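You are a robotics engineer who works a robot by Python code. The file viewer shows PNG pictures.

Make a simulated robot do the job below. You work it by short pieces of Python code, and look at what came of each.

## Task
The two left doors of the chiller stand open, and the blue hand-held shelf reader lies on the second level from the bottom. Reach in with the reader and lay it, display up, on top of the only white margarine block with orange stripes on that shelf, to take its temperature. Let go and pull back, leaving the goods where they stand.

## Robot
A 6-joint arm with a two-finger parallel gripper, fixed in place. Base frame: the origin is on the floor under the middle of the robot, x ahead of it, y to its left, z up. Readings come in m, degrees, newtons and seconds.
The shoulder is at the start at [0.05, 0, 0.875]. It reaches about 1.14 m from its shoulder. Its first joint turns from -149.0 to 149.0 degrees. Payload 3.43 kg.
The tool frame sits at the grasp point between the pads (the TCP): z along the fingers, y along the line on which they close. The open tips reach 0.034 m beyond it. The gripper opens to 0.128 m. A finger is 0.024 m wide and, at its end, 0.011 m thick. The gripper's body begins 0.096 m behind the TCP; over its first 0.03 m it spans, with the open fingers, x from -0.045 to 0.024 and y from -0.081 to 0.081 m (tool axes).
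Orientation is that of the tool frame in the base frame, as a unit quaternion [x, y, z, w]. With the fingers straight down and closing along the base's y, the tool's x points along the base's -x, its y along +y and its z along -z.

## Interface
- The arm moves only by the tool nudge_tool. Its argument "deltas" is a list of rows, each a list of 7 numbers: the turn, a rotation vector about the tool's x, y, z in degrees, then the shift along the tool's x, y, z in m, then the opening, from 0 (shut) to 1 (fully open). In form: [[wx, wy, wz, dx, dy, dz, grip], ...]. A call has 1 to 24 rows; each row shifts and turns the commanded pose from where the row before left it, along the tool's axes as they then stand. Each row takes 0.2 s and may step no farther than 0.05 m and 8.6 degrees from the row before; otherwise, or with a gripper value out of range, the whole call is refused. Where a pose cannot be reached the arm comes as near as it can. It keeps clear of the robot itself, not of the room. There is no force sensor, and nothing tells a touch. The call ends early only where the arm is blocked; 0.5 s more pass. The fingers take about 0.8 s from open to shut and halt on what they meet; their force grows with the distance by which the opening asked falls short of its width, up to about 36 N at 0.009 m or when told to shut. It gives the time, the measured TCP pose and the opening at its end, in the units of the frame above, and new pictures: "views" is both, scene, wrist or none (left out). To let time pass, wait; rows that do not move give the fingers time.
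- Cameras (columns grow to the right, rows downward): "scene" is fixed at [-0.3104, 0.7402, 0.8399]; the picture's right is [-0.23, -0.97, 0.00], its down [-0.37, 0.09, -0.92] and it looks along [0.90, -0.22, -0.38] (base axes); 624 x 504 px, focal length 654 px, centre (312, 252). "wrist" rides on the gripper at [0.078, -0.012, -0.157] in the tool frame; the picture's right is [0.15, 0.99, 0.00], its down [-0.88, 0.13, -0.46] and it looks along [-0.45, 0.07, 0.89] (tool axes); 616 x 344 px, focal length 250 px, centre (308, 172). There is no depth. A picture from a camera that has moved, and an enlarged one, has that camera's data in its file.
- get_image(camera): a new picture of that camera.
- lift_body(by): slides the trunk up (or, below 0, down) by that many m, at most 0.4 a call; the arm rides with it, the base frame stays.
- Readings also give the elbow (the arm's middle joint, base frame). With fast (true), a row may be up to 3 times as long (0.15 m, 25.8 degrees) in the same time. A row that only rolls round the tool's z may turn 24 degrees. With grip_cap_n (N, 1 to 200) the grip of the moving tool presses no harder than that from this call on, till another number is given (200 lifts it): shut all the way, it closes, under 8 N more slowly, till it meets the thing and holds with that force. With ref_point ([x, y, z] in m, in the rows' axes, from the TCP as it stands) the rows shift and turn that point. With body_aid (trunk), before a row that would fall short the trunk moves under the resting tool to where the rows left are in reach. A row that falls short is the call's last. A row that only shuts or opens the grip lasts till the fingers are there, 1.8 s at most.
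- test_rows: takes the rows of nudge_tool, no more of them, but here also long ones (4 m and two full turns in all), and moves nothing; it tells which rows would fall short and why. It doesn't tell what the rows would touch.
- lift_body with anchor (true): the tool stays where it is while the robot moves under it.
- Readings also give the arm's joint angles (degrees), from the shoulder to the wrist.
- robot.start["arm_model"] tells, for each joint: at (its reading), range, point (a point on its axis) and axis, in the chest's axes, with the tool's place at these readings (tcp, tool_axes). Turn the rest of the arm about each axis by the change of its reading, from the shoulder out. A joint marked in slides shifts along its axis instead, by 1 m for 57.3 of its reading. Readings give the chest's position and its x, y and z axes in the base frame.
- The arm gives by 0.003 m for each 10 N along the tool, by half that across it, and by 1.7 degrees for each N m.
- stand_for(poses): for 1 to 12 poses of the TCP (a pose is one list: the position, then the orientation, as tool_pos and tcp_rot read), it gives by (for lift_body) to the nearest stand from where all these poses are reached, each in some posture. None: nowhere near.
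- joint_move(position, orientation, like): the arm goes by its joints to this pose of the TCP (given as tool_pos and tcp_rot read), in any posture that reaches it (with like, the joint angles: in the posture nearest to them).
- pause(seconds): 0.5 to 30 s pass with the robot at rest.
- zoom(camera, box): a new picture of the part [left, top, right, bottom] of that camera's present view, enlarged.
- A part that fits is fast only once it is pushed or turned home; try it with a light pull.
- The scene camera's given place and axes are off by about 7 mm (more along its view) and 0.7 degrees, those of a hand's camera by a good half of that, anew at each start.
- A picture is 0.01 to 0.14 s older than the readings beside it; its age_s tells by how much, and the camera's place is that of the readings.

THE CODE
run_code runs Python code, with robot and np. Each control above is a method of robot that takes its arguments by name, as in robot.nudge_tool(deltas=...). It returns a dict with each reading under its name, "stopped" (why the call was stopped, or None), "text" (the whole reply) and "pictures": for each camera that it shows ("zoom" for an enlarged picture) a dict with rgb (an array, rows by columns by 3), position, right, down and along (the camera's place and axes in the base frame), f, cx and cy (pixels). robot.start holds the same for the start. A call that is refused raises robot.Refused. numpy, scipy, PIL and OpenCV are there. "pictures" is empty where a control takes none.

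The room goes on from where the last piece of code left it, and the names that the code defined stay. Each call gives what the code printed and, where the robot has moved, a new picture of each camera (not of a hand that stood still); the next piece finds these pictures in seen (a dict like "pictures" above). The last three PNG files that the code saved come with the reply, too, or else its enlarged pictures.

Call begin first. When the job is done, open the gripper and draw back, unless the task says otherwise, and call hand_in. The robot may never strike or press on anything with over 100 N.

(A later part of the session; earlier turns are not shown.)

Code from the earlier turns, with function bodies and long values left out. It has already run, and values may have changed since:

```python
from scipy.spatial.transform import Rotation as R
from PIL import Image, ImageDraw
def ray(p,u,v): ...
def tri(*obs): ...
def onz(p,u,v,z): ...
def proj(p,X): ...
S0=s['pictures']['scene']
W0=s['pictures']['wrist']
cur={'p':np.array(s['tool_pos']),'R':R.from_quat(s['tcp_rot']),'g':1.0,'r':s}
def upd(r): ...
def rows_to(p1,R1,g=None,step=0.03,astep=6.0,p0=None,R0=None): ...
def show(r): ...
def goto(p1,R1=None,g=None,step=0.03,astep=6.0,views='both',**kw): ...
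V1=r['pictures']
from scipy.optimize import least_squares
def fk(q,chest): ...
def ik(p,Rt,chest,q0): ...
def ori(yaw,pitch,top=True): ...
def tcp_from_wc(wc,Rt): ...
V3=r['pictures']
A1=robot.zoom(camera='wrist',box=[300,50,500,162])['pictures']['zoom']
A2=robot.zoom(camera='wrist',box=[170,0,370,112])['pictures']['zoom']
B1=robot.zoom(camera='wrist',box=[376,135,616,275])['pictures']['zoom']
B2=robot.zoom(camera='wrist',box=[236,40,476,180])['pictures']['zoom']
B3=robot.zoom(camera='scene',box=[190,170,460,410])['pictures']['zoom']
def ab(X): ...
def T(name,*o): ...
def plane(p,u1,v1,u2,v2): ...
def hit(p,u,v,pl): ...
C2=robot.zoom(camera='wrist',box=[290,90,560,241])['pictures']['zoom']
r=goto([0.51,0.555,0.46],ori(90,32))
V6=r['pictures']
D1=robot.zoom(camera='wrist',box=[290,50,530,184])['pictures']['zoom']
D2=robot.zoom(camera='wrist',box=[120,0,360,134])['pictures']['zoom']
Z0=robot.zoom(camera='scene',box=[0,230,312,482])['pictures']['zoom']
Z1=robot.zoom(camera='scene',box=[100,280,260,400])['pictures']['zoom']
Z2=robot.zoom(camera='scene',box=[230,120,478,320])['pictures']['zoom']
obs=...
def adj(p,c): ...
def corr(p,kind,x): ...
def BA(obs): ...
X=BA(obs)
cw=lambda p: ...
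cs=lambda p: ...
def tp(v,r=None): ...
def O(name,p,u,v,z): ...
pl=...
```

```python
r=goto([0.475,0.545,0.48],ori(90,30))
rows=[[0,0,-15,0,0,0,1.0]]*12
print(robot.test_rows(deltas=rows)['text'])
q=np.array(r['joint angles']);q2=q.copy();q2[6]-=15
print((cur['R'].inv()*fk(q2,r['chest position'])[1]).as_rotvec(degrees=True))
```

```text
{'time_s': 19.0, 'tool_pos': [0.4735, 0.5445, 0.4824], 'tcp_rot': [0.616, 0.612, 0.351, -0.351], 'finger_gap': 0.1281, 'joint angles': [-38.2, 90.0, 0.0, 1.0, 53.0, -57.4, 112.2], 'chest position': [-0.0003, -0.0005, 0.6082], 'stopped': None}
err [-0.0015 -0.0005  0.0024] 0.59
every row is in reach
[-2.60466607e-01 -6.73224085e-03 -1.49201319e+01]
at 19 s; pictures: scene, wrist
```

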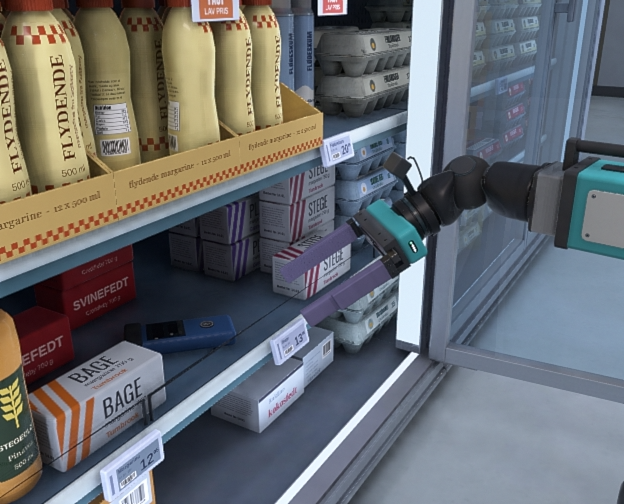

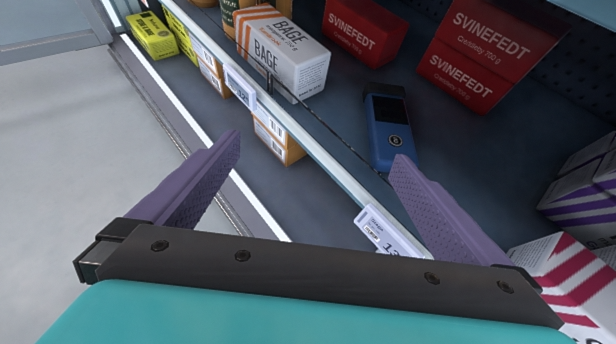

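```python
r=robot.nudge_tool(deltas=rows,views='both');upd(r);show(r);V7=r['pictures']
Image.fromarray(V7['wrist']['rgb'][::-1,::-1]).resize((1232,688),Image.LANCZOS).save('w.png')
Z3=robot.zoom(camera='scene',box=[260,150,508,350])['pictures']['zoom']
Image.fromarray(Z3['rgb']).save('z.png')
```

```text
{'time_s': 21.8, 'tool_pos': [0.4731, 0.5446, 0.4813], 'tcp_rot': [0.613, -0.613, -0.352, -0.353], 'finger_gap': 0.1281, 'joint angles': [-38.1, 89.8, 0.0, 1.0, 53.5, -57.6, -68.6], 'chest position': [-0.0004, -0.0005, 0.6082], 'stopped': None}
at 22 s; pictures: scene, wrist, w.png, z.png
```

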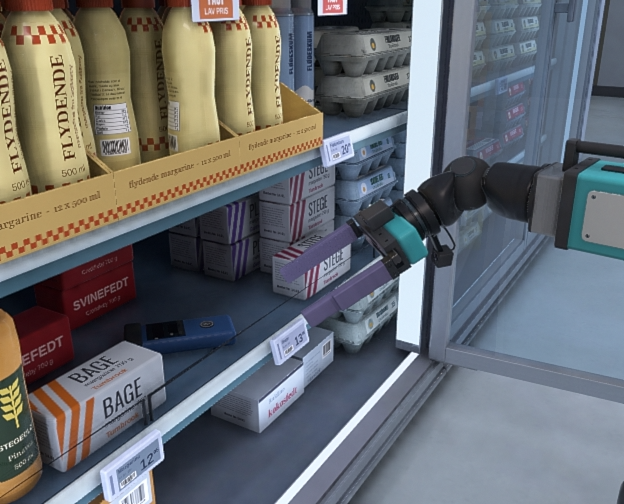

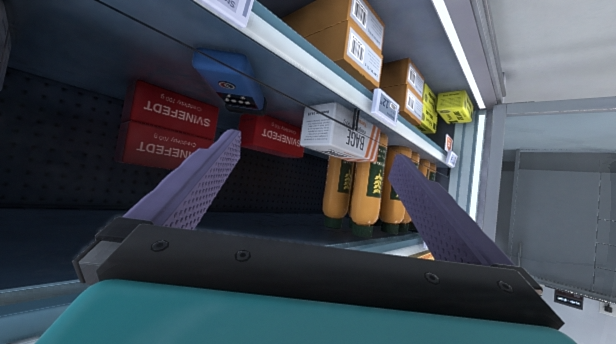

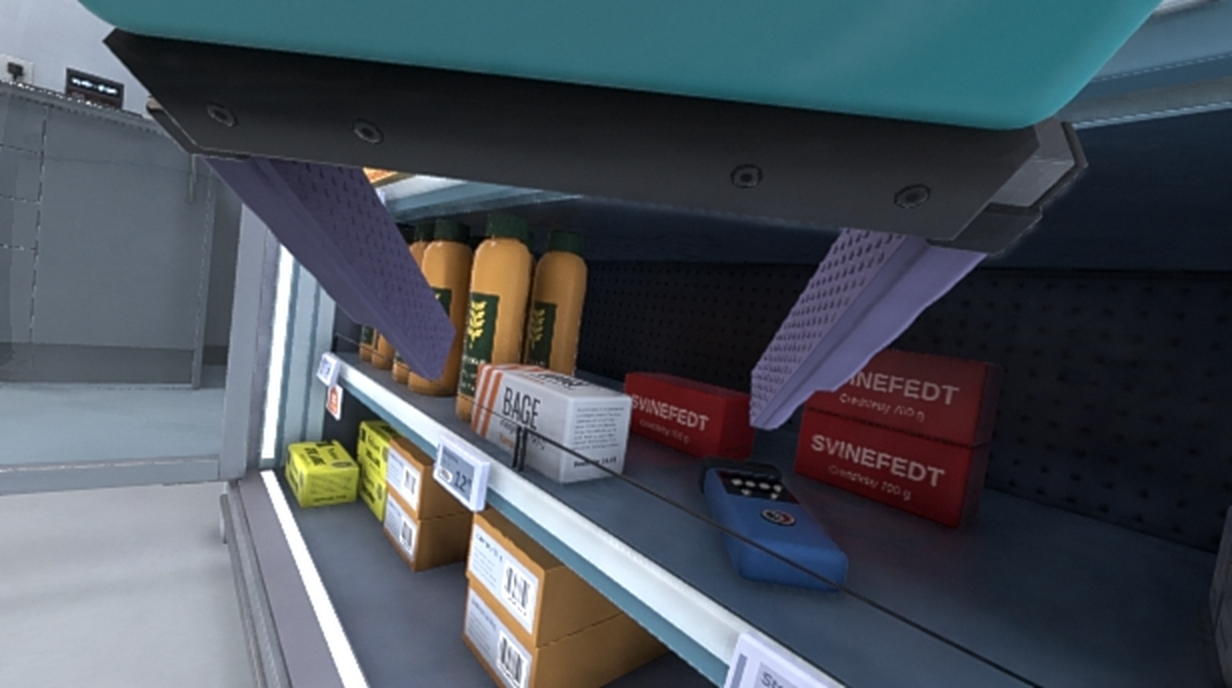

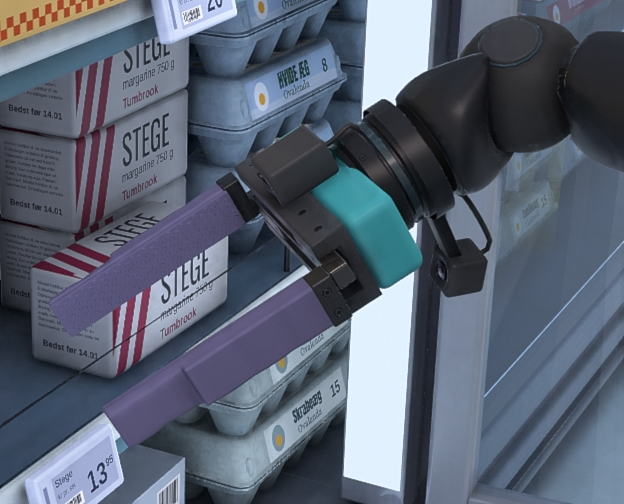

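```python
def zw(box,flip=False,name=None):
    p=robot.zoom(camera='wrist',box=box)['pictures']['zoom']
    if flip:
        q=dict(p);h,w=p['rgb'].shape[:2];q['rgb']=p['rgb'][::-1,::-1]
        Image.fromarray(q['rgb']).save(name or 'zw.png')
    return p
E1=zw([170,35,400,163])
E2=zw([0,230,200,342])
W7=cw(V7['wrist'])
for n,i in [('btn',0),('btbr',6),('bbfr',7),('rLt',8),('sv',5)]:
    print(n,proj(cw(E1),X[12+3*i:15+3*i]).round(0))
pl=plane(cs(S0),0,297,300,172)
print([ab(hit(W7,u,v,pl)) for u,v in [(73.5,281.5),(0,291),(330,246)]])
```

```text
btn [151. 122.]
btbr [348. 285.]
bbfr [442. 170.]
rLt [499. 250.]
sv [-87. 108.]
[array([ 0.8417, -0.0438,  0.5815]), array([ 0.8428, -0.0767,  0.5814]), array([0.8363, 0.258 , 0.5803])]
at 22 s; pictures: 041_zoom.png, 042_zoom.png
```

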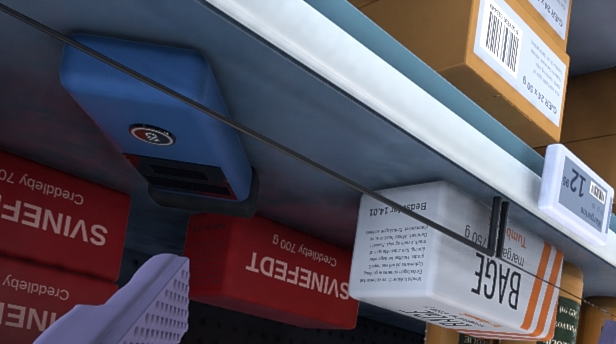

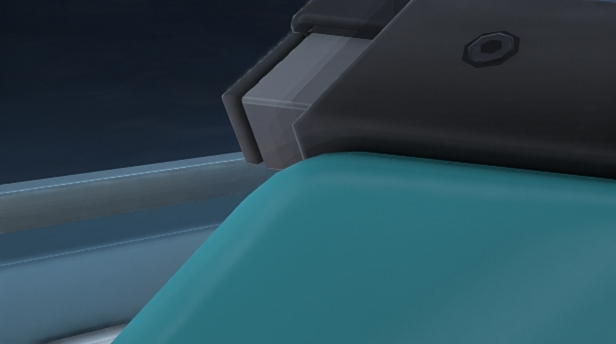

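```python
obs['btn'].append((E1,152,135,'w'));obs['btbr'].append((E1,351,296,'w'));obs['bbfr'].append((E1,444,181,'w'))
obs['rLt'].append((E1,503,255,'w'));obs['rRb'].append((E1,497,198,'w'));obs['rLb'].append((E1,506,203,'w'))
obs['dnr'].append((E1,122,153,'w'));obs['dnl'].append((E1,222,166,'w'))
r6={'tool_pos': [0.5142, 0.5559, 0.4585], 'tcp_rot': [0.615, 0.621, 0.345, -0.344]}
r4={'tool_pos': [0.3513, 0.658, 0.4702], 'tcp_rot': [0.612, 0.612, 0.353, -0.355]}
r7=r
known=[(tp([0,0.064,0.034],r6),Z2,104,405,'s'),(tp([0,0.064,0.034],r4),B3,77,342,'s'),(tp([0,-0.064,0.034],r7),Z3,60,320,'s')]
def BA(obs):
    names=list(obs)
    x0=np.r_[np.zeros(12),np.concatenate([tri(*[o[:3] for o in obs[n]])[0] for n in names])]
    def f(x):
        res=[x[:3]/0.004,x[3:6]/np.radians(0.4),x[6:9]/0.007,x[9:12]/np.radians(0.7)]
        for i,n in enumerate(names):
            Xp=x[12+3*i:15+3*i]
            for p,u,v,k in obs[n]:
                res.append((proj(corr(p,k,x),Xp)-[u,v])/(p['f']*(0.004 if k=='w' else 0.0015)))
        for Xp,p,u,v,k in known: res.append((proj(corr(p,k,x),Xp)-[u,v])/(p['f']*0.002))
        return np.concatenate(res)
    o=least_squares(f,x0,loss='soft_l1');x=o.x
    print('cost',o.cost,'w',x[:3].round(4),np.degrees(x[3:6]).round(2),'s',x[6:9].round(4),np.degrees(x[9:12]).round(2))
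    for i,n in enumerate(names):
        Xp=x[12+3*i:15+3*i];print(n,Xp.round(4),ab(Xp),[np.linalg.norm(proj(corr(p,k,x),Xp)-[u,v]).round(1).item() for p,u,v,k in obs[n]])
    print([(proj(corr(p,k,x),Xp)-[u,v]).round(1) for Xp,p,u,v,k in known])
    return x
X=BA(obs)
W7=cw(V7['wrist']);pl=plane(cs(S0),0,297,300,172)
print([ab(hit(W7,u,v,pl)) for u,v in [(73.5,281.5),(0,291),(330,246)]])
print([ab(hit(cw(E2),u,v,pl)) for u,v in [(0,184),(240,152),(0,228),(0,265)]])
```

```text
cost 16.698697653944226 w [-0.005  -0.0035 -0.0044] [ 0.08 -0.71 -0.63] s [ 0.0022 -0.0003  0.0036] [1.13 0.11 0.6 ]
btn [0.5904 0.6847 0.3769] [0.901  0.0746 0.3769] [0.3, 1.2, 1.1, 0.5, 0.5, 1.3, 2.0]
dnl [0.5634 0.7181 0.3759] [0.9052 0.1174 0.3759] [0.7, 0.3, 0.8, 0.1, 0.3]
dnr [0.6153 0.7197 0.3764] [0.9433 0.0821 0.3764] [0.5, 1.2, 0.9, 1.6, 2.1]
dfl [0.562  0.7739 0.3761] [0.9433 0.1582 0.3761] [0.7, 0.8, 1.0, 0.3]
dfr [0.6129 0.7754 0.3771] [0.9807 0.1235 0.3771] [1.5, 2.0, 0.8, 1.6]
sv [0.7708 0.7939 0.3515] [1.1063 0.026  0.3515] [1.1, 1.0, 1.4, 1.4]
btbr [0.4857 0.8005 0.4195] [0.9075 0.2306 0.4195] [1.5, 0.8, 1.1, 1.3, 0.4, 2.6]
bbfr [0.4407 0.7552 0.3514] [0.8437 0.2298 0.3514] [0.8, 1.4, 1.5, 0.9]
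rLt [0.3954 0.7791 0.3863] [0.8281 0.2786 0.3863] [2.2, 0.8, 1.3, 0.7, 4.5]
rRb [0.403  0.7726 0.3492] [0.829  0.2686 0.3492] [1.0, 1.9, 0.9, 0.8, 0.7, 2.3]
rLb [0.3958 0.7792 0.3496] [0.8285 0.2784 0.3496] [1.1, 0.3, 2.3, 2.0, 1.7, 1.7]
tagL [0.3157 0.8281 0.353 ] [0.8056 0.3694 0.353 ] [1.8, 3.2, 1.5, 0.8]
bstripe [0.4059 0.877  0.4227] [0.9042 0.3411 0.4227] [3.3, 0.4, 3.9]
bstripe2 [0.3623 0.83   0.4201] [0.8402 0.3382 0.4201] [0.4, 2.7, 1.6]
[array([0.7, 2.3]), array([1.5, 1. ]), array([0.6, 0.5])]
[array([ 0.8422, -0.0474,  0.5813]), array([ 0.8432, -0.0807,  0.5811]), array([0.8378, 0.2596, 0.5812])]
[array([ 0.844 , -0.0808,  0.5807]), array([ 0.8433, -0.0449,  0.5807]), array([ 0.8339, -0.0798,  0.5855]), array([ 0.8261, -0.0789,  0.5893])]
at 22 s; pictures: none, as the robot has not moved
```

```python
def boxpts(lo,hi,h=0.004):
    g=[np.linspace(l,u,max(2,int((u-l)/h)+1)) for l,u in zip(lo,hi)]
    return np.stack(np.meshgrid(*g,indexing='ij'),-1).reshape(-1,3)
def cyl(rad,z0,z1):
    t=np.linspace(0,2*np.pi,36);return np.array([[rad*np.cos(a),rad*np.sin(a),z] for z in np.linspace(z0,z1,12) for a in t])
def hand(gap):
    h=gap/2;parts={}
    parts['fingers']=np.r_[boxpts([-.0105,h,-0.01],[.0105,h+.011,.034]),boxpts([-.0105,-h-.011,-0.01],[.0105,-h,.034]),boxpts([-.013,h,-0.096],[.013,h+.017,-.005]),boxpts([-.013,-h-.017,-.096],[.013,-h,-.005])]
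    parts['body']=np.r_[boxpts([-.025,-.075,-.145],[.025,.075,-.096],.008),boxpts([-.045,-.03,-.135],[0,.03,-.096],.008)]
    parts['flange']=cyl(0.036,-.225,-.145)
    c=boxpts([-.015,-.015,-.028],[.015,.015,0.002]);M=np.array([[0.15,0.99,0],[-.88,.13,-.46],[-.45,.07,.89]]).T
    parts['cam']=c@M.T+[0.080,-0.016,-0.160]
    return parts
def ABm(P): return np.c_[P[:,0]*0.7133+P[:,1]*0.7009,-P[:,0]*0.7009+P[:,1]*0.7133,P[:,2]]
def dbox(Q,lo,hi): return np.linalg.norm(np.maximum(np.maximum(np.array(lo)-Q,Q-np.array(hi)),0),axis=1)
OB={'shelf':([.812,-1,.31],[1.3,1,.350]),'rail':([.826,-1,.35],[.832,1,.389]),'tags':([.80,-1,.31],[.815,1,.357]),
'upper':([.812,-1,.589],[1.3,1,.8]),'upper2':([.828,-1,.580],[1.3,1,.6]),'bage':([.837,.228,.35],[.908,.391,.422]),'bottle':([.836,.405,.35],[1.0,.6,.58]),
'stege':([.845,-.3,.35],[.92,-.112,.423]),'red':([1.02,.215,.35],[1.11,.37,.43]),'red2':([1.10,.02,.35],[1.2,.18,.5])}
def clear(p,Rt,gap,extra=None,n=6):
    out=[];parts=hand(gap)
    if extra is not None: parts['reader']=extra
    for k,P in parts.items():
        Q=ABm(Rt.apply(P)+p)
        for o,(lo,hi) in OB.items(): out.append((round(float(dbox(Q,lo,hi).min()),4),k,o))
    wc=np.array(p)-Rt.apply([0,0,.246]);d=np.array([.05,0,cur['r']['chest position'][2]])-wc;d/=np.linalg.norm(d)
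    for k,t,rad in [('ball',0,.036),('fore',.06,.042),('box',.11,.065)]:
        Q=ABm((wc+d*t)[None])
        for o,(lo,hi) in OB.items(): out.append((round(float(dbox(Q,lo,hi).min()-rad),4),k,o))
    return sorted(out)[:n]
for pt in (28,30,32,35):
    zt=0.354+0.034*np.sin(np.radians(pt))+0.0105*np.cos(np.radians(pt))
    Rg=ori(91.7,pt,False);pg=np.array([0.5895,0.704,zt])
    print(pt,zt.round(4),clear(pg,Rg,0.095))
    for yw in (91.7,100,105):
        c=np.array([0.8725*0.7133-0.303*0.7009,0.8725*0.7009+0.303*0.7133]);y=np.radians(yw)
        pp=np.r_[c-0.0225*np.array([np.cos(y),np.sin(y)]),zt+0.072+0.008]
        print('   ',yw,clear(pp,ori(yw,pt,False),0.085,n=5))
```

```text
28 0.3792 [(0.0025, 'fingers', 'rail'), (0.004, 'fingers', 'shelf'), (0.0076, 'cam', 'rail'), (0.0105, 'cam', 'tags'), (0.0132, 'body', 'rail'), (0.0194, 'cam', 'shelf')]
    91.7 [(0.012, 'fingers', 'bage'), (0.0234, 'body', 'upper2'), (0.0267, 'body', 'upper'), (0.0383, 'flange', 'upper'), (0.0426, 'flange', 'upper2')]
    100 [(0.012, 'fingers', 'bage'), (0.0177, 'body', 'upper2'), (0.0259, 'flange', 'upper'), (0.0267, 'body', 'upper'), (0.0304, 'flange', 'upper2')]
    105 [(0.012, 'fingers', 'bage'), (0.016, 'flange', 'upper'), (0.0177, 'body', 'upper2'), (0.0216, 'flange', 'upper2'), (0.0232, 'ball', 'upper')]
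30 0.3801 [(0.004, 'fingers', 'shelf'), (0.0042, 'fingers', 'rail'), (0.0077, 'cam', 'rail'), (0.0174, 'body', 'rail'), (0.0175, 'cam', 'tags'), (0.0264, 'cam', 'shelf')]
    91.7 [(0.012, 'fingers', 'bage'), (0.0186, 'body', 'upper2'), (0.0224, 'body', 'upper'), (0.033, 'flange', 'upper'), (0.0378, 'flange', 'upper2')]
    100 [(0.012, 'fingers', 'bage'), (0.0134, 'body', 'upper2'), (0.0202, 'flange', 'upper'), (0.0224, 'body', 'upper'), (0.0253, 'flange', 'upper2')]
    105 [(0.0102, 'flange', 'upper'), (0.012, 'fingers', 'bage'), (0.0134, 'body', 'upper2'), (0.0165, 'flange', 'upper2'), (0.0197, 'ball', 'upper')]
32 0.3809 [(0.004, 'fingers', 'shelf'), (0.0063, 'fingers', 'rail'), (0.0077, 'cam', 'rail'), (0.0216, 'body', 'rail'), (0.0245, 'cam', 'tags'), (0.0333, 'cam', 'shelf')]
    91.7 [(0.012, 'fingers', 'bage'), (0.0139, 'body', 'upper2'), (0.0184, 'body', 'upper'), (0.0277, 'flange', 'upper'), (0.0333, 'flange', 'upper2')]
    100 [(0.0094, 'body', 'upper2'), (0.012, 'fingers', 'bage'), (0.0147, 'flange', 'upper'), (0.0184, 'body', 'upper'), (0.0204, 'flange', 'upper2')]
    105 [(0.0045, 'flange', 'upper'), (0.0094, 'body', 'upper2'), (0.0116, 'flange', 'upper2'), (0.012, 'fingers', 'bage'), (0.0173, 'ball', 'upper')]
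35 0.3821 [(0.004, 'fingers', 'shelf'), (0.009, 'fingers', 'rail'), (0.0096, 'cam', 'rail'), (0.0277, 'body', 'rail'), (0.0348, 'cam', 'tags'), (0.0385, 'ball', 'upper')]
    91.7 [(0.0073, 'body', 'upper2'), (0.012, 'fingers', 'bage'), (0.0126, 'body', 'upper'), (0.0201, 'flange', 'upper'), (0.0268, 'flange', 'upper2')]
    100 [(0.0036, 'body', 'upper2'), (0.0068, 'flange', 'upper'), (0.012, 'fingers', 'bage'), (0.0126, 'body', 'upper'), (0.0137, 'flange', 'upper2')]
    105 [(0.0, 'flange', 'upper'), (0.0036, 'body', 'upper2'), (0.0045, 'flange', 'upper2'), (0.0121, 'fingers', 'bage'), (0.0126, 'body', 'upper')]
at 22 s; pictures: none, as the robot has not moved
```

```python
from scipy.spatial.transform import Slerp
def pathclear(p1,R1,gap,extra=None,p0=None,R0=None,n=3):
    p0=cur['p'] if p0 is None else np.array(p0);R0=cur['R'] if R0 is None else R0
    sl=Slerp([0,1],R.concatenate([R0,R1]));best={}
    for t in np.linspace(0,1,9):
        for d,k,o in clear(p0+(np.array(p1)-p0)*t,sl(t),gap,extra,n=8):
            if d<best.get((k,o),(9,))[0]: best[(k,o)]=(d,k,o,float(t))
    return sorted(best.values())[:n]
def look(box=None):
    w=robot.get_image(camera='wrist')['pictures']['wrist']
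    Image.fromarray(w['rgb'][::-1,::-1]).resize((1232,688),Image.LANCZOS).save('w.png')
    z=robot.zoom(camera='scene',box=box or [100,170,400,412])['pictures']['zoom']
    Image.fromarray(z['rgb']).save('z.png');return w,z
Rg=ori(91.7,30,False)
print(pathclear([0.59,0.69,0.425],Rg,0.128))
print(pathclear([0.5895,0.715,0.381],Rg,0.088,p0=[0.59,0.69,0.425],R0=Rg))
r=goto([0.565,0.635,0.445],Rg,g=0.70,step=0.02)
r=goto([0.59,0.69,0.425],Rg,step=0.012)
w8,z8=look()
```

```text
[(0.0202, 'fingers', 'rail', 0.875), (0.0292, 'flange', 'upper', 1.0), (0.0304, 'ball', 'upper', 1.0)]
[(0.0, 'cam', 'rail', 1.0), (0.0049, 'fingers', 'shelf', 1.0), (0.0116, 'fingers', 'rail', 1.0)]
{'time_s': 23.7, 'tool_pos': [0.5662, 0.6359, 0.4442], 'tcp_rot': [0.62, -0.603, -0.363, -0.347], 'finger_gap': 0.0898, 'joint angles': [-38.9, 86.5, 0.0, 8.8, 56.3, -56.6, -72.5], 'chest position': [-0.0004, -0.0005, 0.6082], 'stopped': None}
err [ 0.0012  0.0009 -0.0008] 0.53
{'time_s': 25.7, 'tool_pos': [0.5898, 0.6888, 0.4254], 'tcp_rot': [0.619, -0.607, -0.356, -0.348], 'finger_gap': 0.0898, 'joint angles': [-41.2, 85.4, 0.0, 11.8, 55.2, -53.6, -71.4], 'chest position': [-0.0004, -0.0005, 0.6082], 'stopped': None}
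err [-0.0002 -0.0012  0.0004] 0.6
at 26 s; pictures: scene, wrist, w.png, z.png
```

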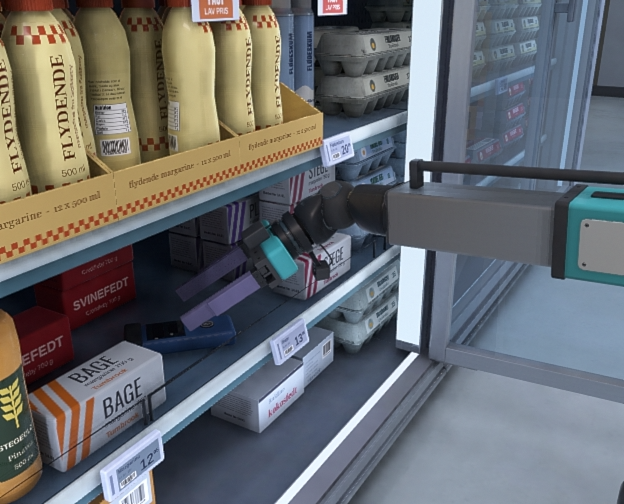

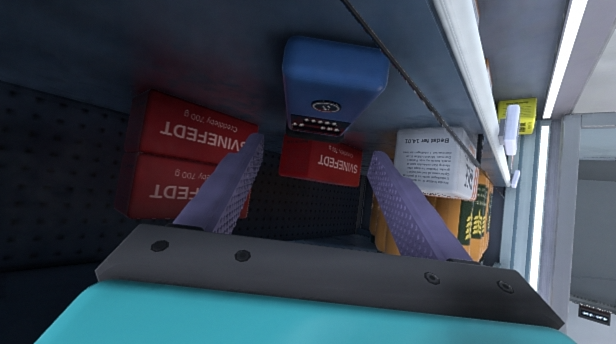

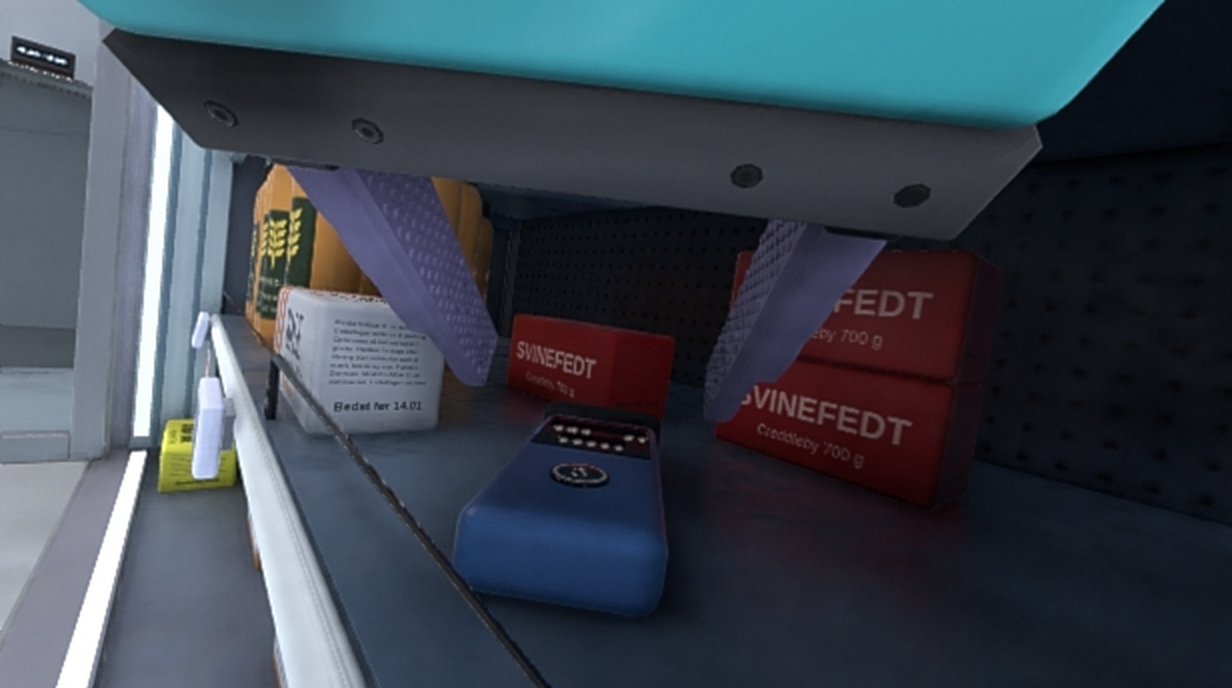

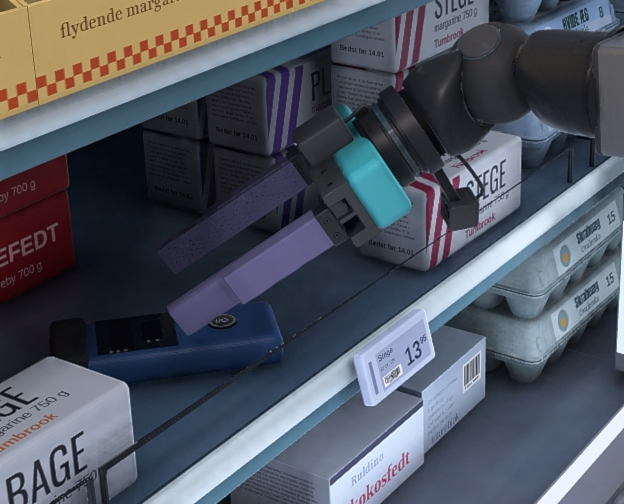

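```python
r8=r
def edges(lo,hi):
    c=np.array([[x,y,z] for x in (lo[0],hi[0]) for y in (lo[1],hi[1]) for z in (lo[2],hi[2])])
    return [(c[i],c[j]) for i in range(8) for j in range(i) if bin(i^j).count('1')==1]
Mc=np.array([[0.15,0.99,0],[-.88,.13,-.46],[-.45,.07,.89]]).T
def overlay(p,rr,gap,name,k=2):
    im=Image.fromarray(np.clip(255*(p['rgb']/255.)**0.6,0,255).astype(np.uint8));im=im.resize((im.width*k,im.height*k),Image.LANCZOS);d=ImageDraw.Draw(im);h=gap/2
    E=edges([-.0105,h,-0.01],[.0105,h+.011,.034])+edges([-.013,h,-0.096],[.013,h+.017,-.005])+edges([-.045,-.03,-.135],[-.02,.03,-.096])+edges([-.025,-.075,-.145],[.025,.075,-.096])
    E+=[(Mc@a+[0.080,-0.016,-0.160],Mc@b+[0.080,-0.016,-0.160]) for a,b in edges([-.015,-.015,-.028],[.015,.015,0.002])]
    for a,b in E: d.line([tuple(k*proj(cs(p),tp(a,rr))),tuple(k*proj(cs(p),tp(b,rr)))],fill=(255,255,0))
    im.save(name)
z9=robot.zoom(camera='scene',box=[170,195,350,340])['pictures']['zoom']
overlay(z9,r8,0.0898,'o1.png');overlay(Z3,r7,0.128,'o2.png')
```

```text
at 26 s; pictures: o1.png, o2.png
```

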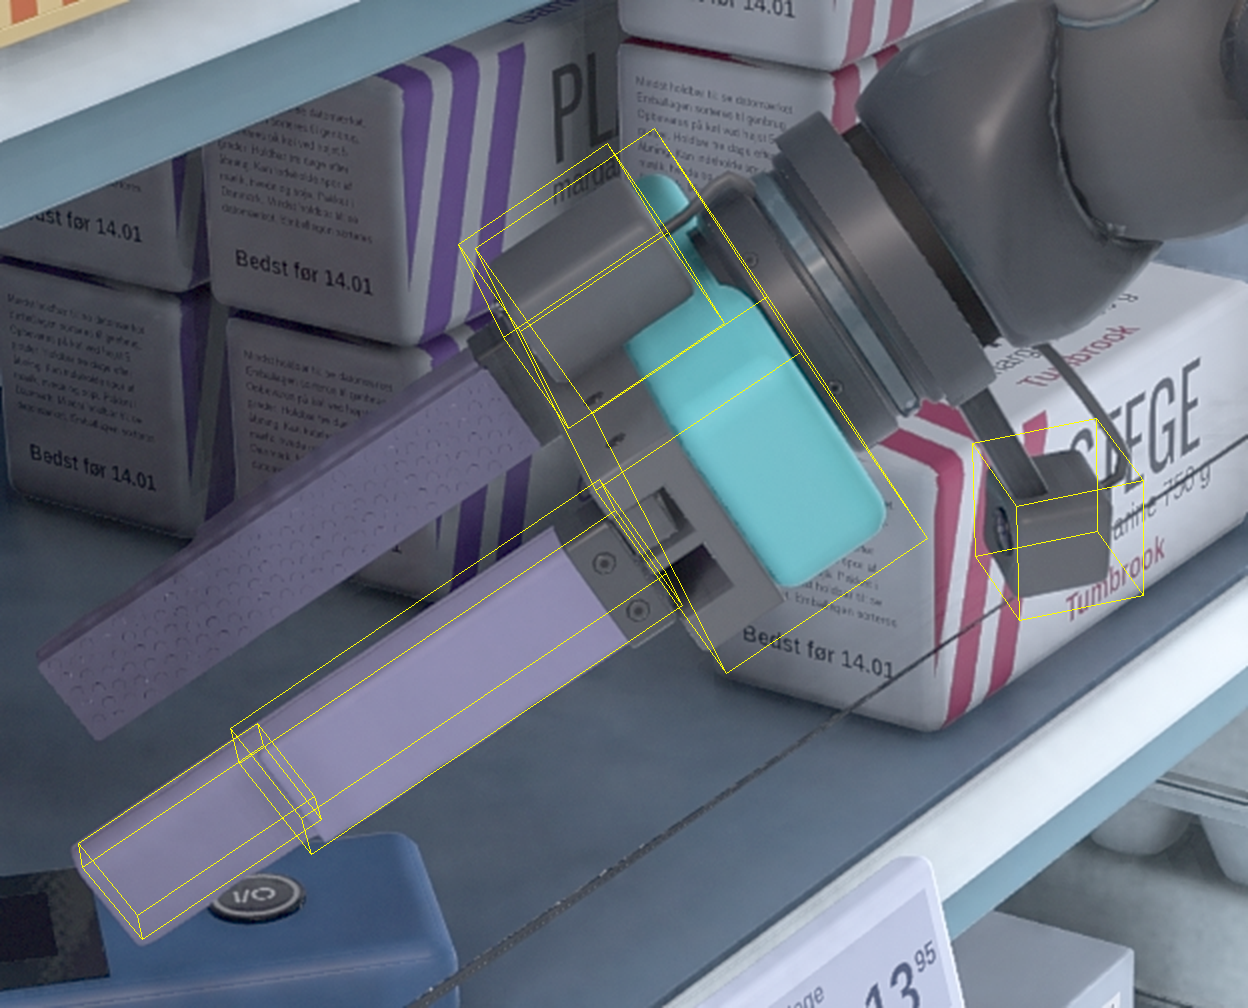

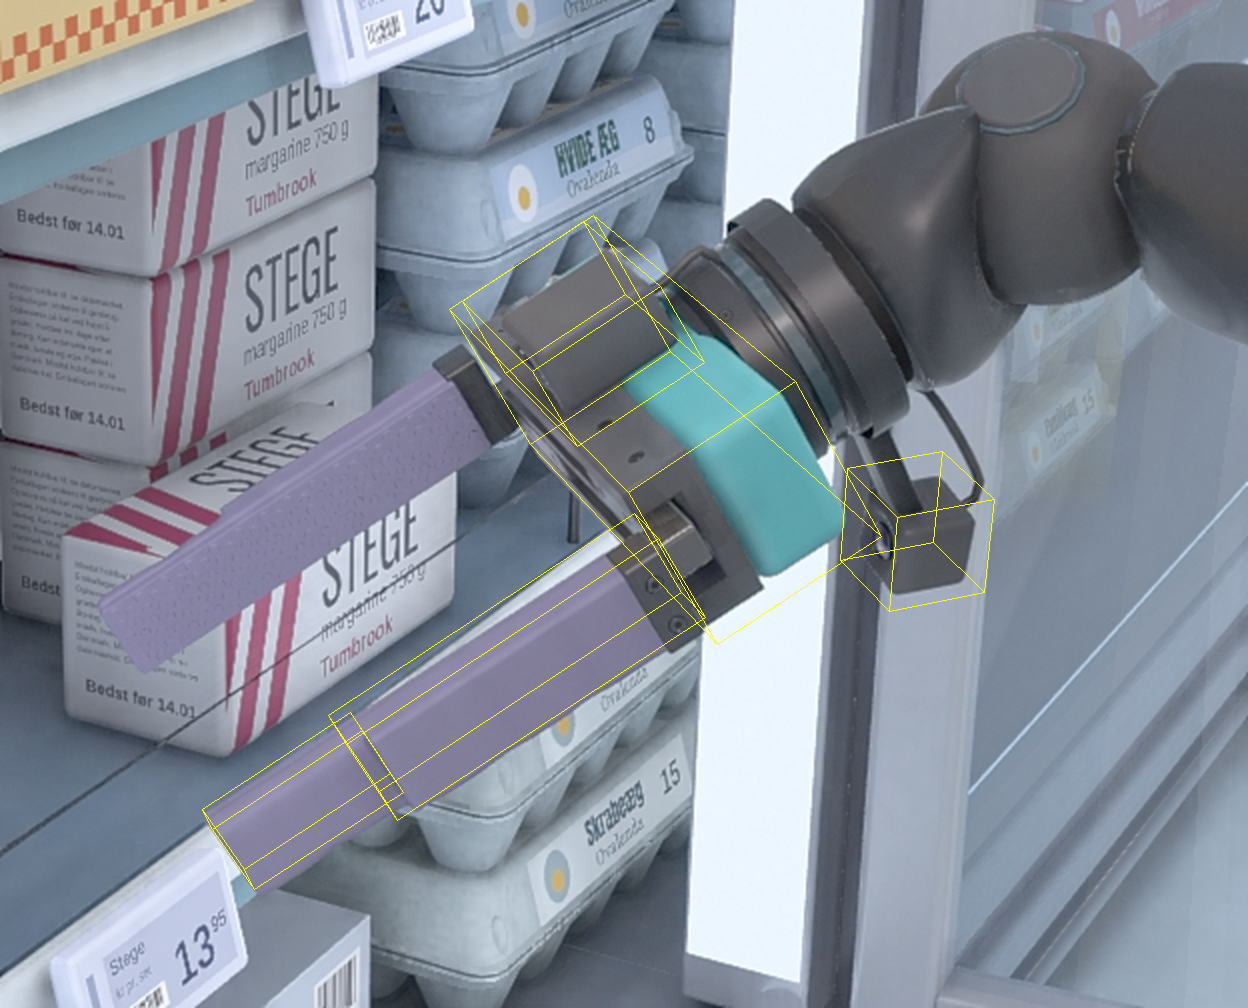

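```python
def hand(gap):
    h=gap/2;parts={}
    parts['fingers']=np.r_[boxpts([-.011,h,-0.01],[.011,h+.011,.035]),boxpts([-.011,-h-.011,-0.01],[.011,-h,.035]),boxpts([-.0125,h,-0.096],[.0125,h+.017,-.007]),boxpts([-.0125,-h-.017,-.096],[.0125,-h,-.007])]
    parts['body']=np.r_[boxpts([-.025,-.072,-.143],[.025,.072,-.096],.008),boxpts([-.045,-.023,-.132],[0,.023,-.096],.008)]
    parts['flange']=cyl(0.036,-.225,-.145)
    parts['cam']=boxpts([-.0125,-.0125,-.024],[.0125,.0125,0.002])@Mc.T+[0.080,-0.016,-0.160]
    return parts
W8=cw(w8)
print(proj(W8,X[12:15]),'seen',(616-580/2,344-475/2))
for nm,u,v in [('L',456,550),('R',668,565)]:
    print(nm,hit(W8,616-u/2,344-v/2,(np.array([0,0.652,0]),np.array([0,1.,0]))))
for nm,u,v in [('bot',560,604)]: print(nm,hit(W8,616-u/2,344-v/2,(np.array([0,0.649,0]),np.array([0,1.,0]))))
pl=plane(W8,616-545/2,344-686/2,616-285/2,344-368/2)
print('rail',[ab(hit(cw(D1),u,v,pl)) for u,v in [(160,294),(0,134)]])
Rg=ori(91.7,31,False)
for y in (0.70,0.705,0.71): print(y,clear([0.590,y,0.381],Rg,0.082,n=4))
r=goto([0.590,0.705,0.400],Rg,g=0.65,step=0.008)
w9,z9=look([110,220,350,414])
```

```text
[328.08692066 107.45502176] seen (326.0, 106.5)
L [0.56207553 0.652      0.35913946]
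R [0.62406426 0.652      0.36579837]
bot [0.59521051 0.649      0.35050454]
rail [array([0.8436, 0.0564, 0.3704]), array([0.8354, 0.1707, 0.3795])]
0.7 [(0.0035, 'fingers', 'shelf'), (0.0075, 'fingers', 'rail'), (0.0123, 'cam', 'rail'), (0.02, 'body', 'rail')]
0.705 [(0.0035, 'fingers', 'shelf'), (0.0088, 'cam', 'rail'), (0.0099, 'fingers', 'rail'), (0.02, 'body', 'rail')]
0.71 [(0.0035, 'fingers', 'shelf'), (0.0053, 'cam', 'rail'), (0.0122, 'fingers', 'rail'), (0.02, 'body', 'rail')]
{'time_s': 26.9, 'tool_pos': [0.5903, 0.7065, 0.3987], 'tcp_rot': [0.625, -0.605, -0.353, -0.344], 'finger_gap': 0.0829, 'joint angles': [-42.1, 83.7, 0.0, 12.7, 55.4, -52.5, -72.7], 'chest position': [-0.0003, -0.0005, 0.6082], 'stopped': None}
err [ 0.0003  0.0015 -0.0013] 0.19
at 27 s; pictures: scene, wrist, w.png, z.png
```

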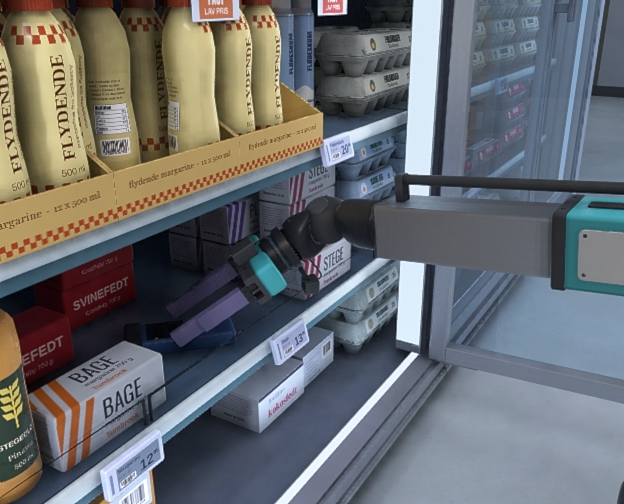

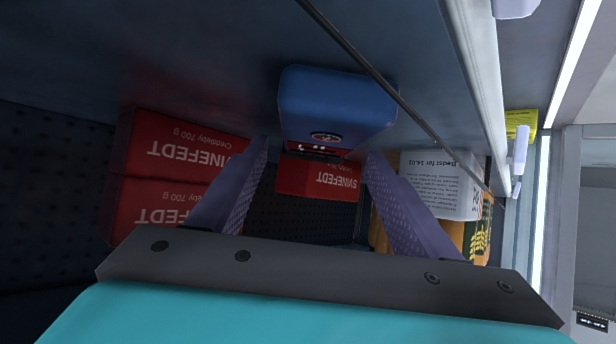

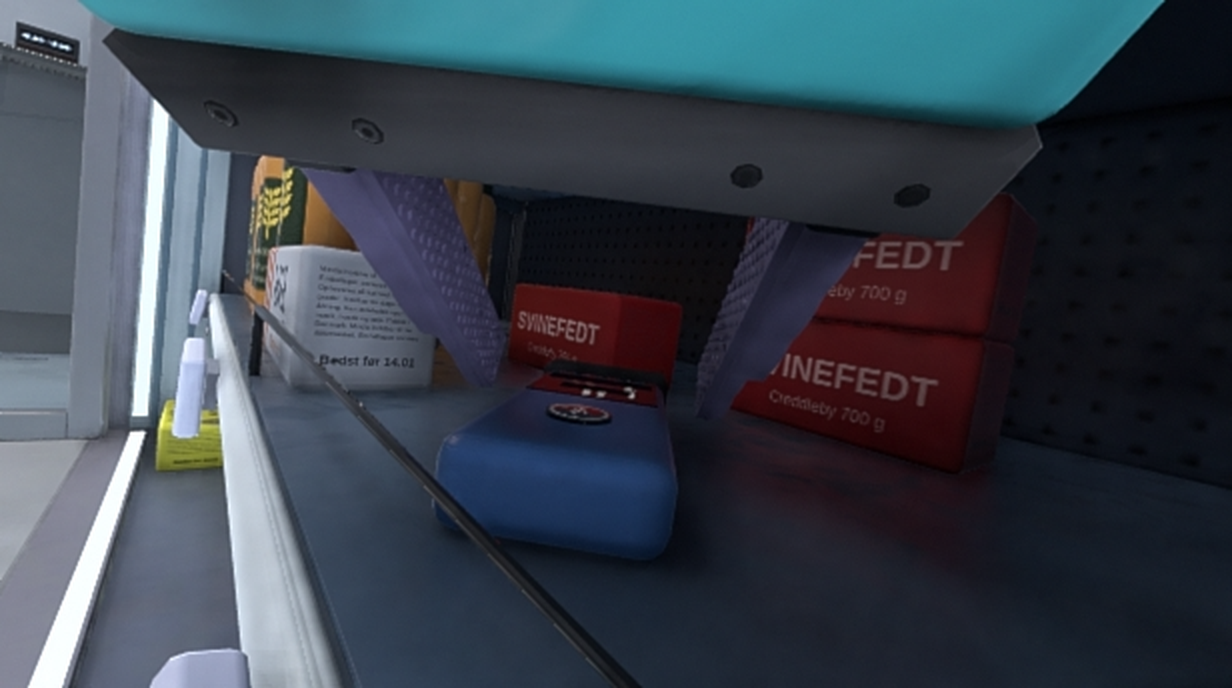

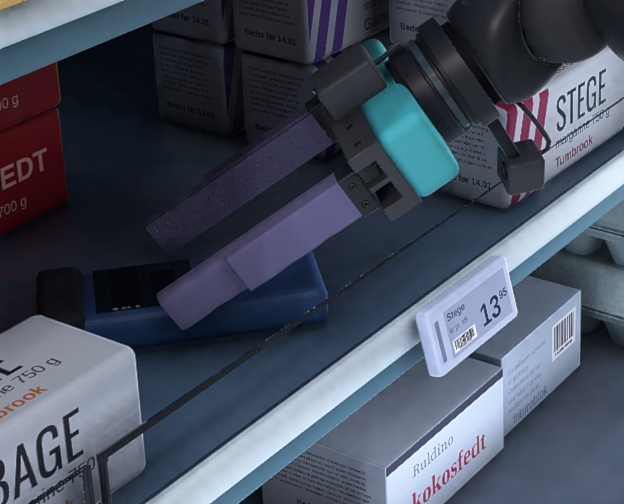

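```python
r=goto([0.591,0.705,0.382],Rg,step=0.005)
w10,z10=look([110,220,350,414])
```

```text
{'time_s': 28.0, 'tool_pos': [0.5896, 0.7048, 0.3837], 'tcp_rot': [0.625, -0.605, -0.353, -0.345], 'finger_gap': 0.0829, 'joint angles': [-42.0, 82.5, 0.0, 12.7, 56.3, -51.8, -74.1], 'chest position': [-0.0003, -0.0004, 0.6082], 'stopped': None}
err [-0.0014 -0.0002  0.0017] 0.28
at 28 s; pictures: scene, wrist, w.png, z.png
```

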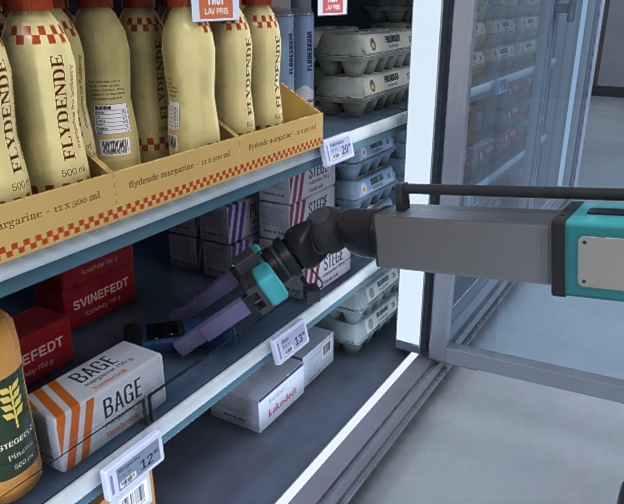

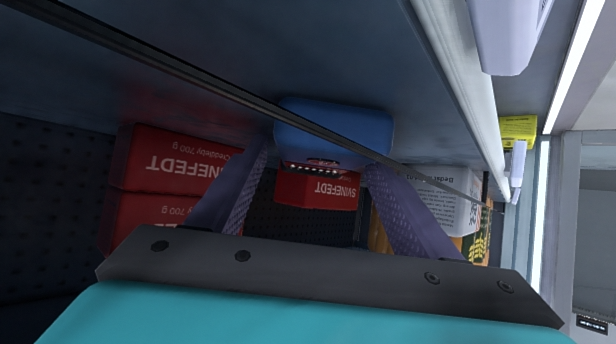

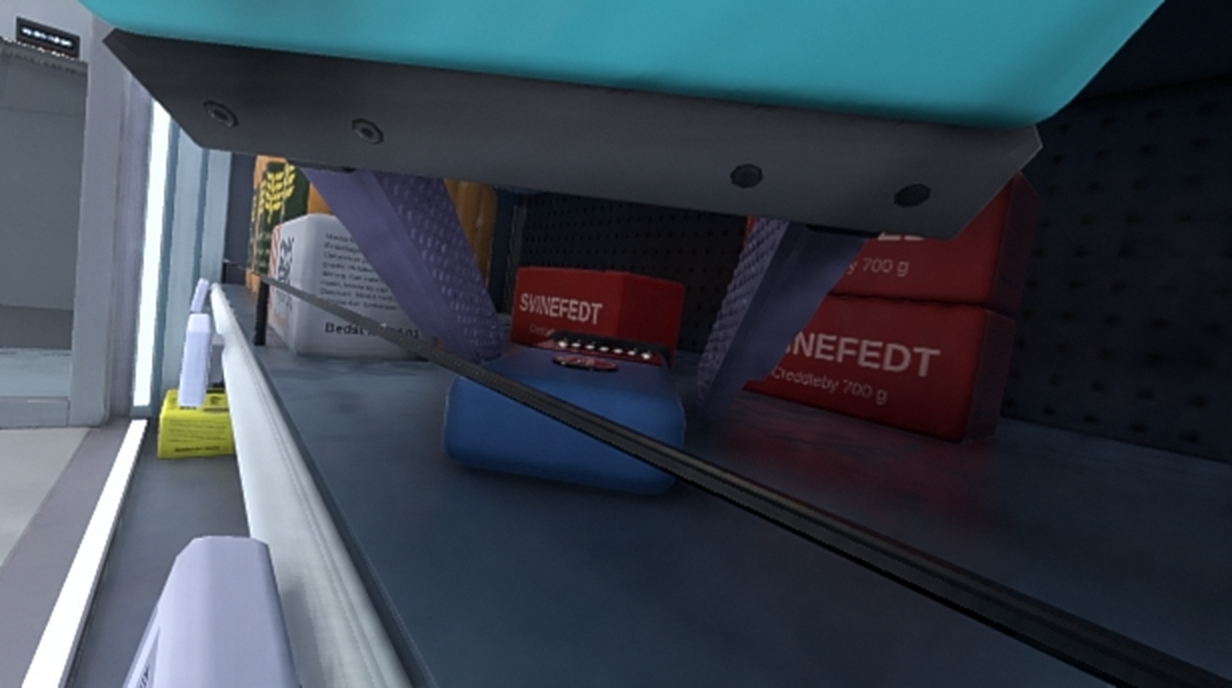

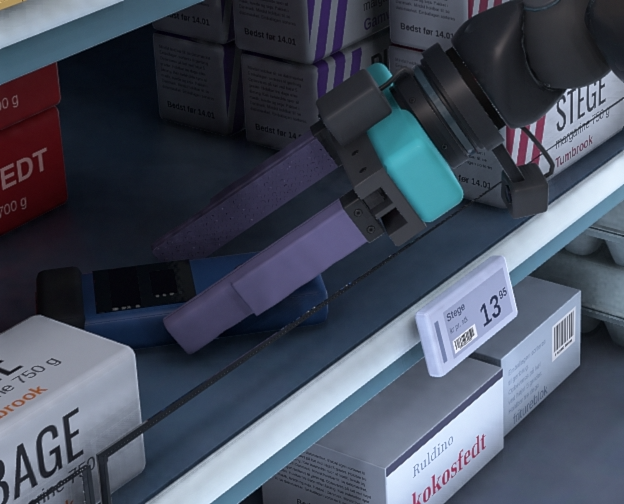

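```python
r=goto([0.5908,0.705,0.3818],Rg,step=0.005)
r=robot.nudge_tool(deltas=[[0,0,0,0,0,0,0.0],[0,0,0,0,0,0,0.0],[0,0,0,0,0,0,0.0]],grip_cap_n=28,views='both');upd(r);cur['g']=0.0;show(r)
rG=r
w11,z11=look([110,220,350,414])
```

```text
{'time_s': 28.5, 'tool_pos': [0.5931, 0.7022, 0.3819], 'tcp_rot': [0.626, -0.608, -0.351, -0.341], 'finger_gap': 0.0829, 'joint angles': [-42.0, 82.5, 0.0, 12.8, 55.7, -52.0, -73.7], 'chest position': [-0.0003, -0.0005, 0.6082], 'stopped': None}
err [ 0.0023 -0.0028  0.0001] 0.44
{'time_s': 30.0, 'tool_pos': [0.5922, 0.7018, 0.3831], 'tcp_rot': [0.626, -0.608, -0.35, -0.341], 'finger_gap': 0.062, 'joint angles': [-41.9, 82.5, 0.0, 12.8, 55.7, -52.1, -73.6], 'chest position': [-0.0004, -0.0005, 0.6082], 'stopped': None}
at 30 s; pictures: scene, wrist, w.png, z.png
```

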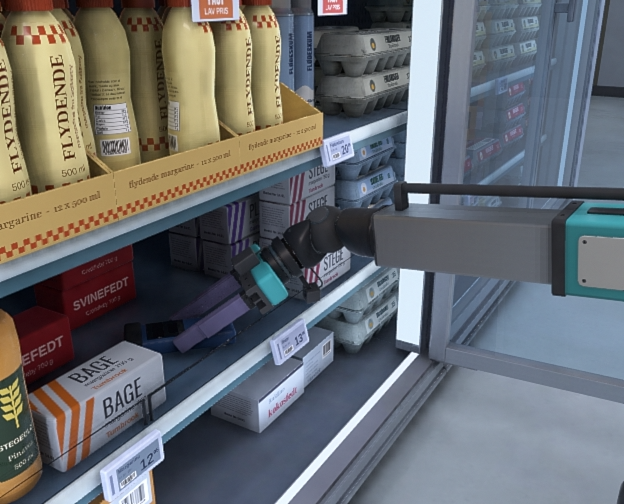

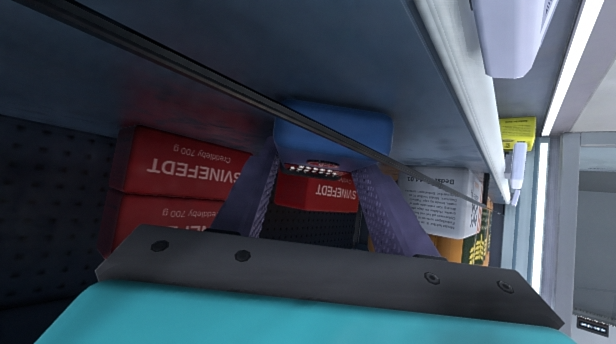

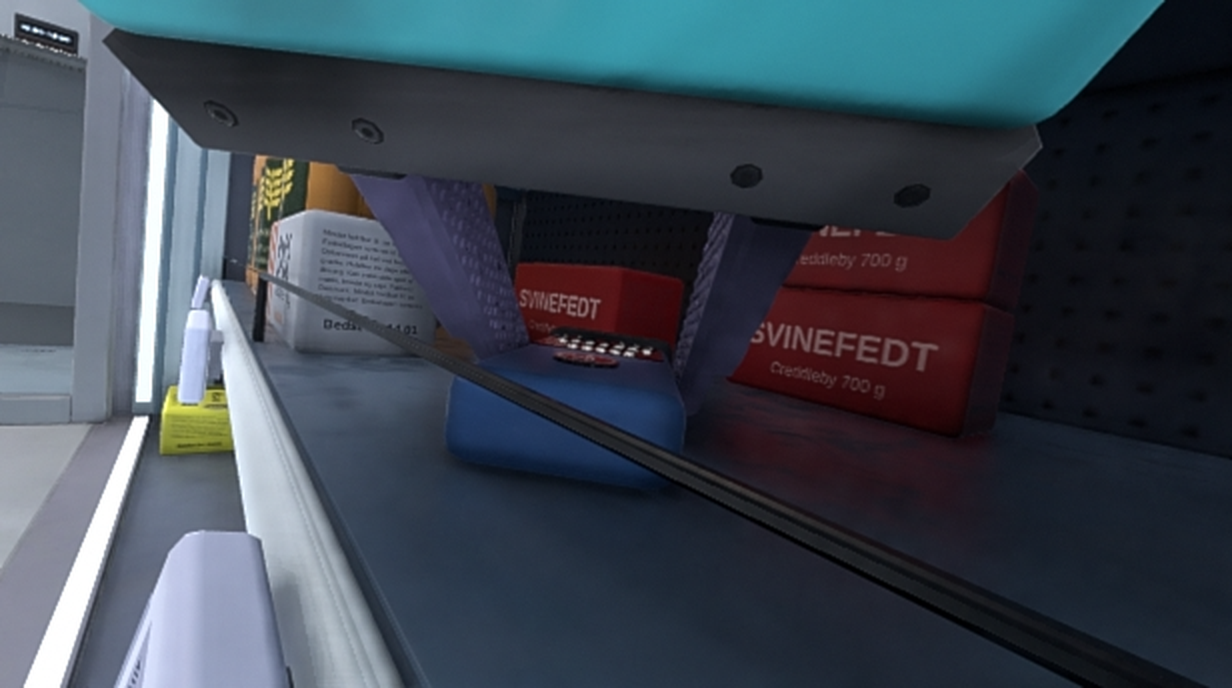

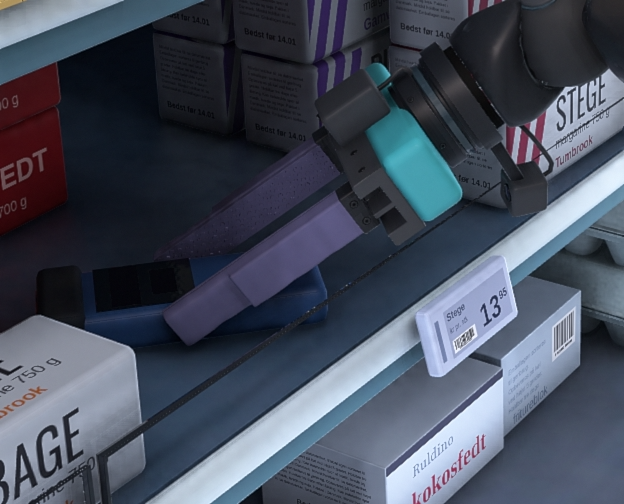

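```python
pG=np.array([0.5915,0.7035,0.3825]);RG=R.from_quat(rG['tcp_rot'])
Rr=R.from_euler('z',1.7,degrees=True)
rdW=Rr.apply(np.r_[boxpts([-.031,-.081,0],[.031,.058,.027],.005),boxpts([-.033,.058,0],[.033,.083,.030],.005)])+[0.591,0.7265,0.350]
rd=RG.inv().apply(rdW-pG)
print(pathclear([0.588,0.698,0.432],Rg,0.062,rd,n=8))
r=goto([0.588,0.698,0.432],Rg,step=0.008)
w12,z12=look([110,170,370,380])
```

```text
[(0.0006, 'reader', 'shelf', 0.0), (0.0054, 'fingers', 'shelf', 0.0), (0.0096, 'cam', 'rail', 0.0), (0.016, 'reader', 'rail', 0.875), (0.0162, 'fingers', 'rail', 0.0), (0.0176, 'flange', 'upper', 1.0), (0.0196, 'ball', 'upper', 1.0), (0.0215, 'flange', 'upper2', 1.0)]
{'time_s': 31.7, 'tool_pos': [0.5878, 0.6974, 0.4308], 'tcp_rot': [0.623, -0.606, -0.355, -0.343], 'finger_gap': 0.062, 'joint angles': [-41.8, 86.1, 0.0, 12.1, 54.3, -54.1, -70.3], 'chest position': [-0.0003, -0.0004, 0.6082], 'stopped': None}
err [-0.0002 -0.0006 -0.0012] 0.25
at 32 s; pictures: scene, wrist, w.png, z.png
```

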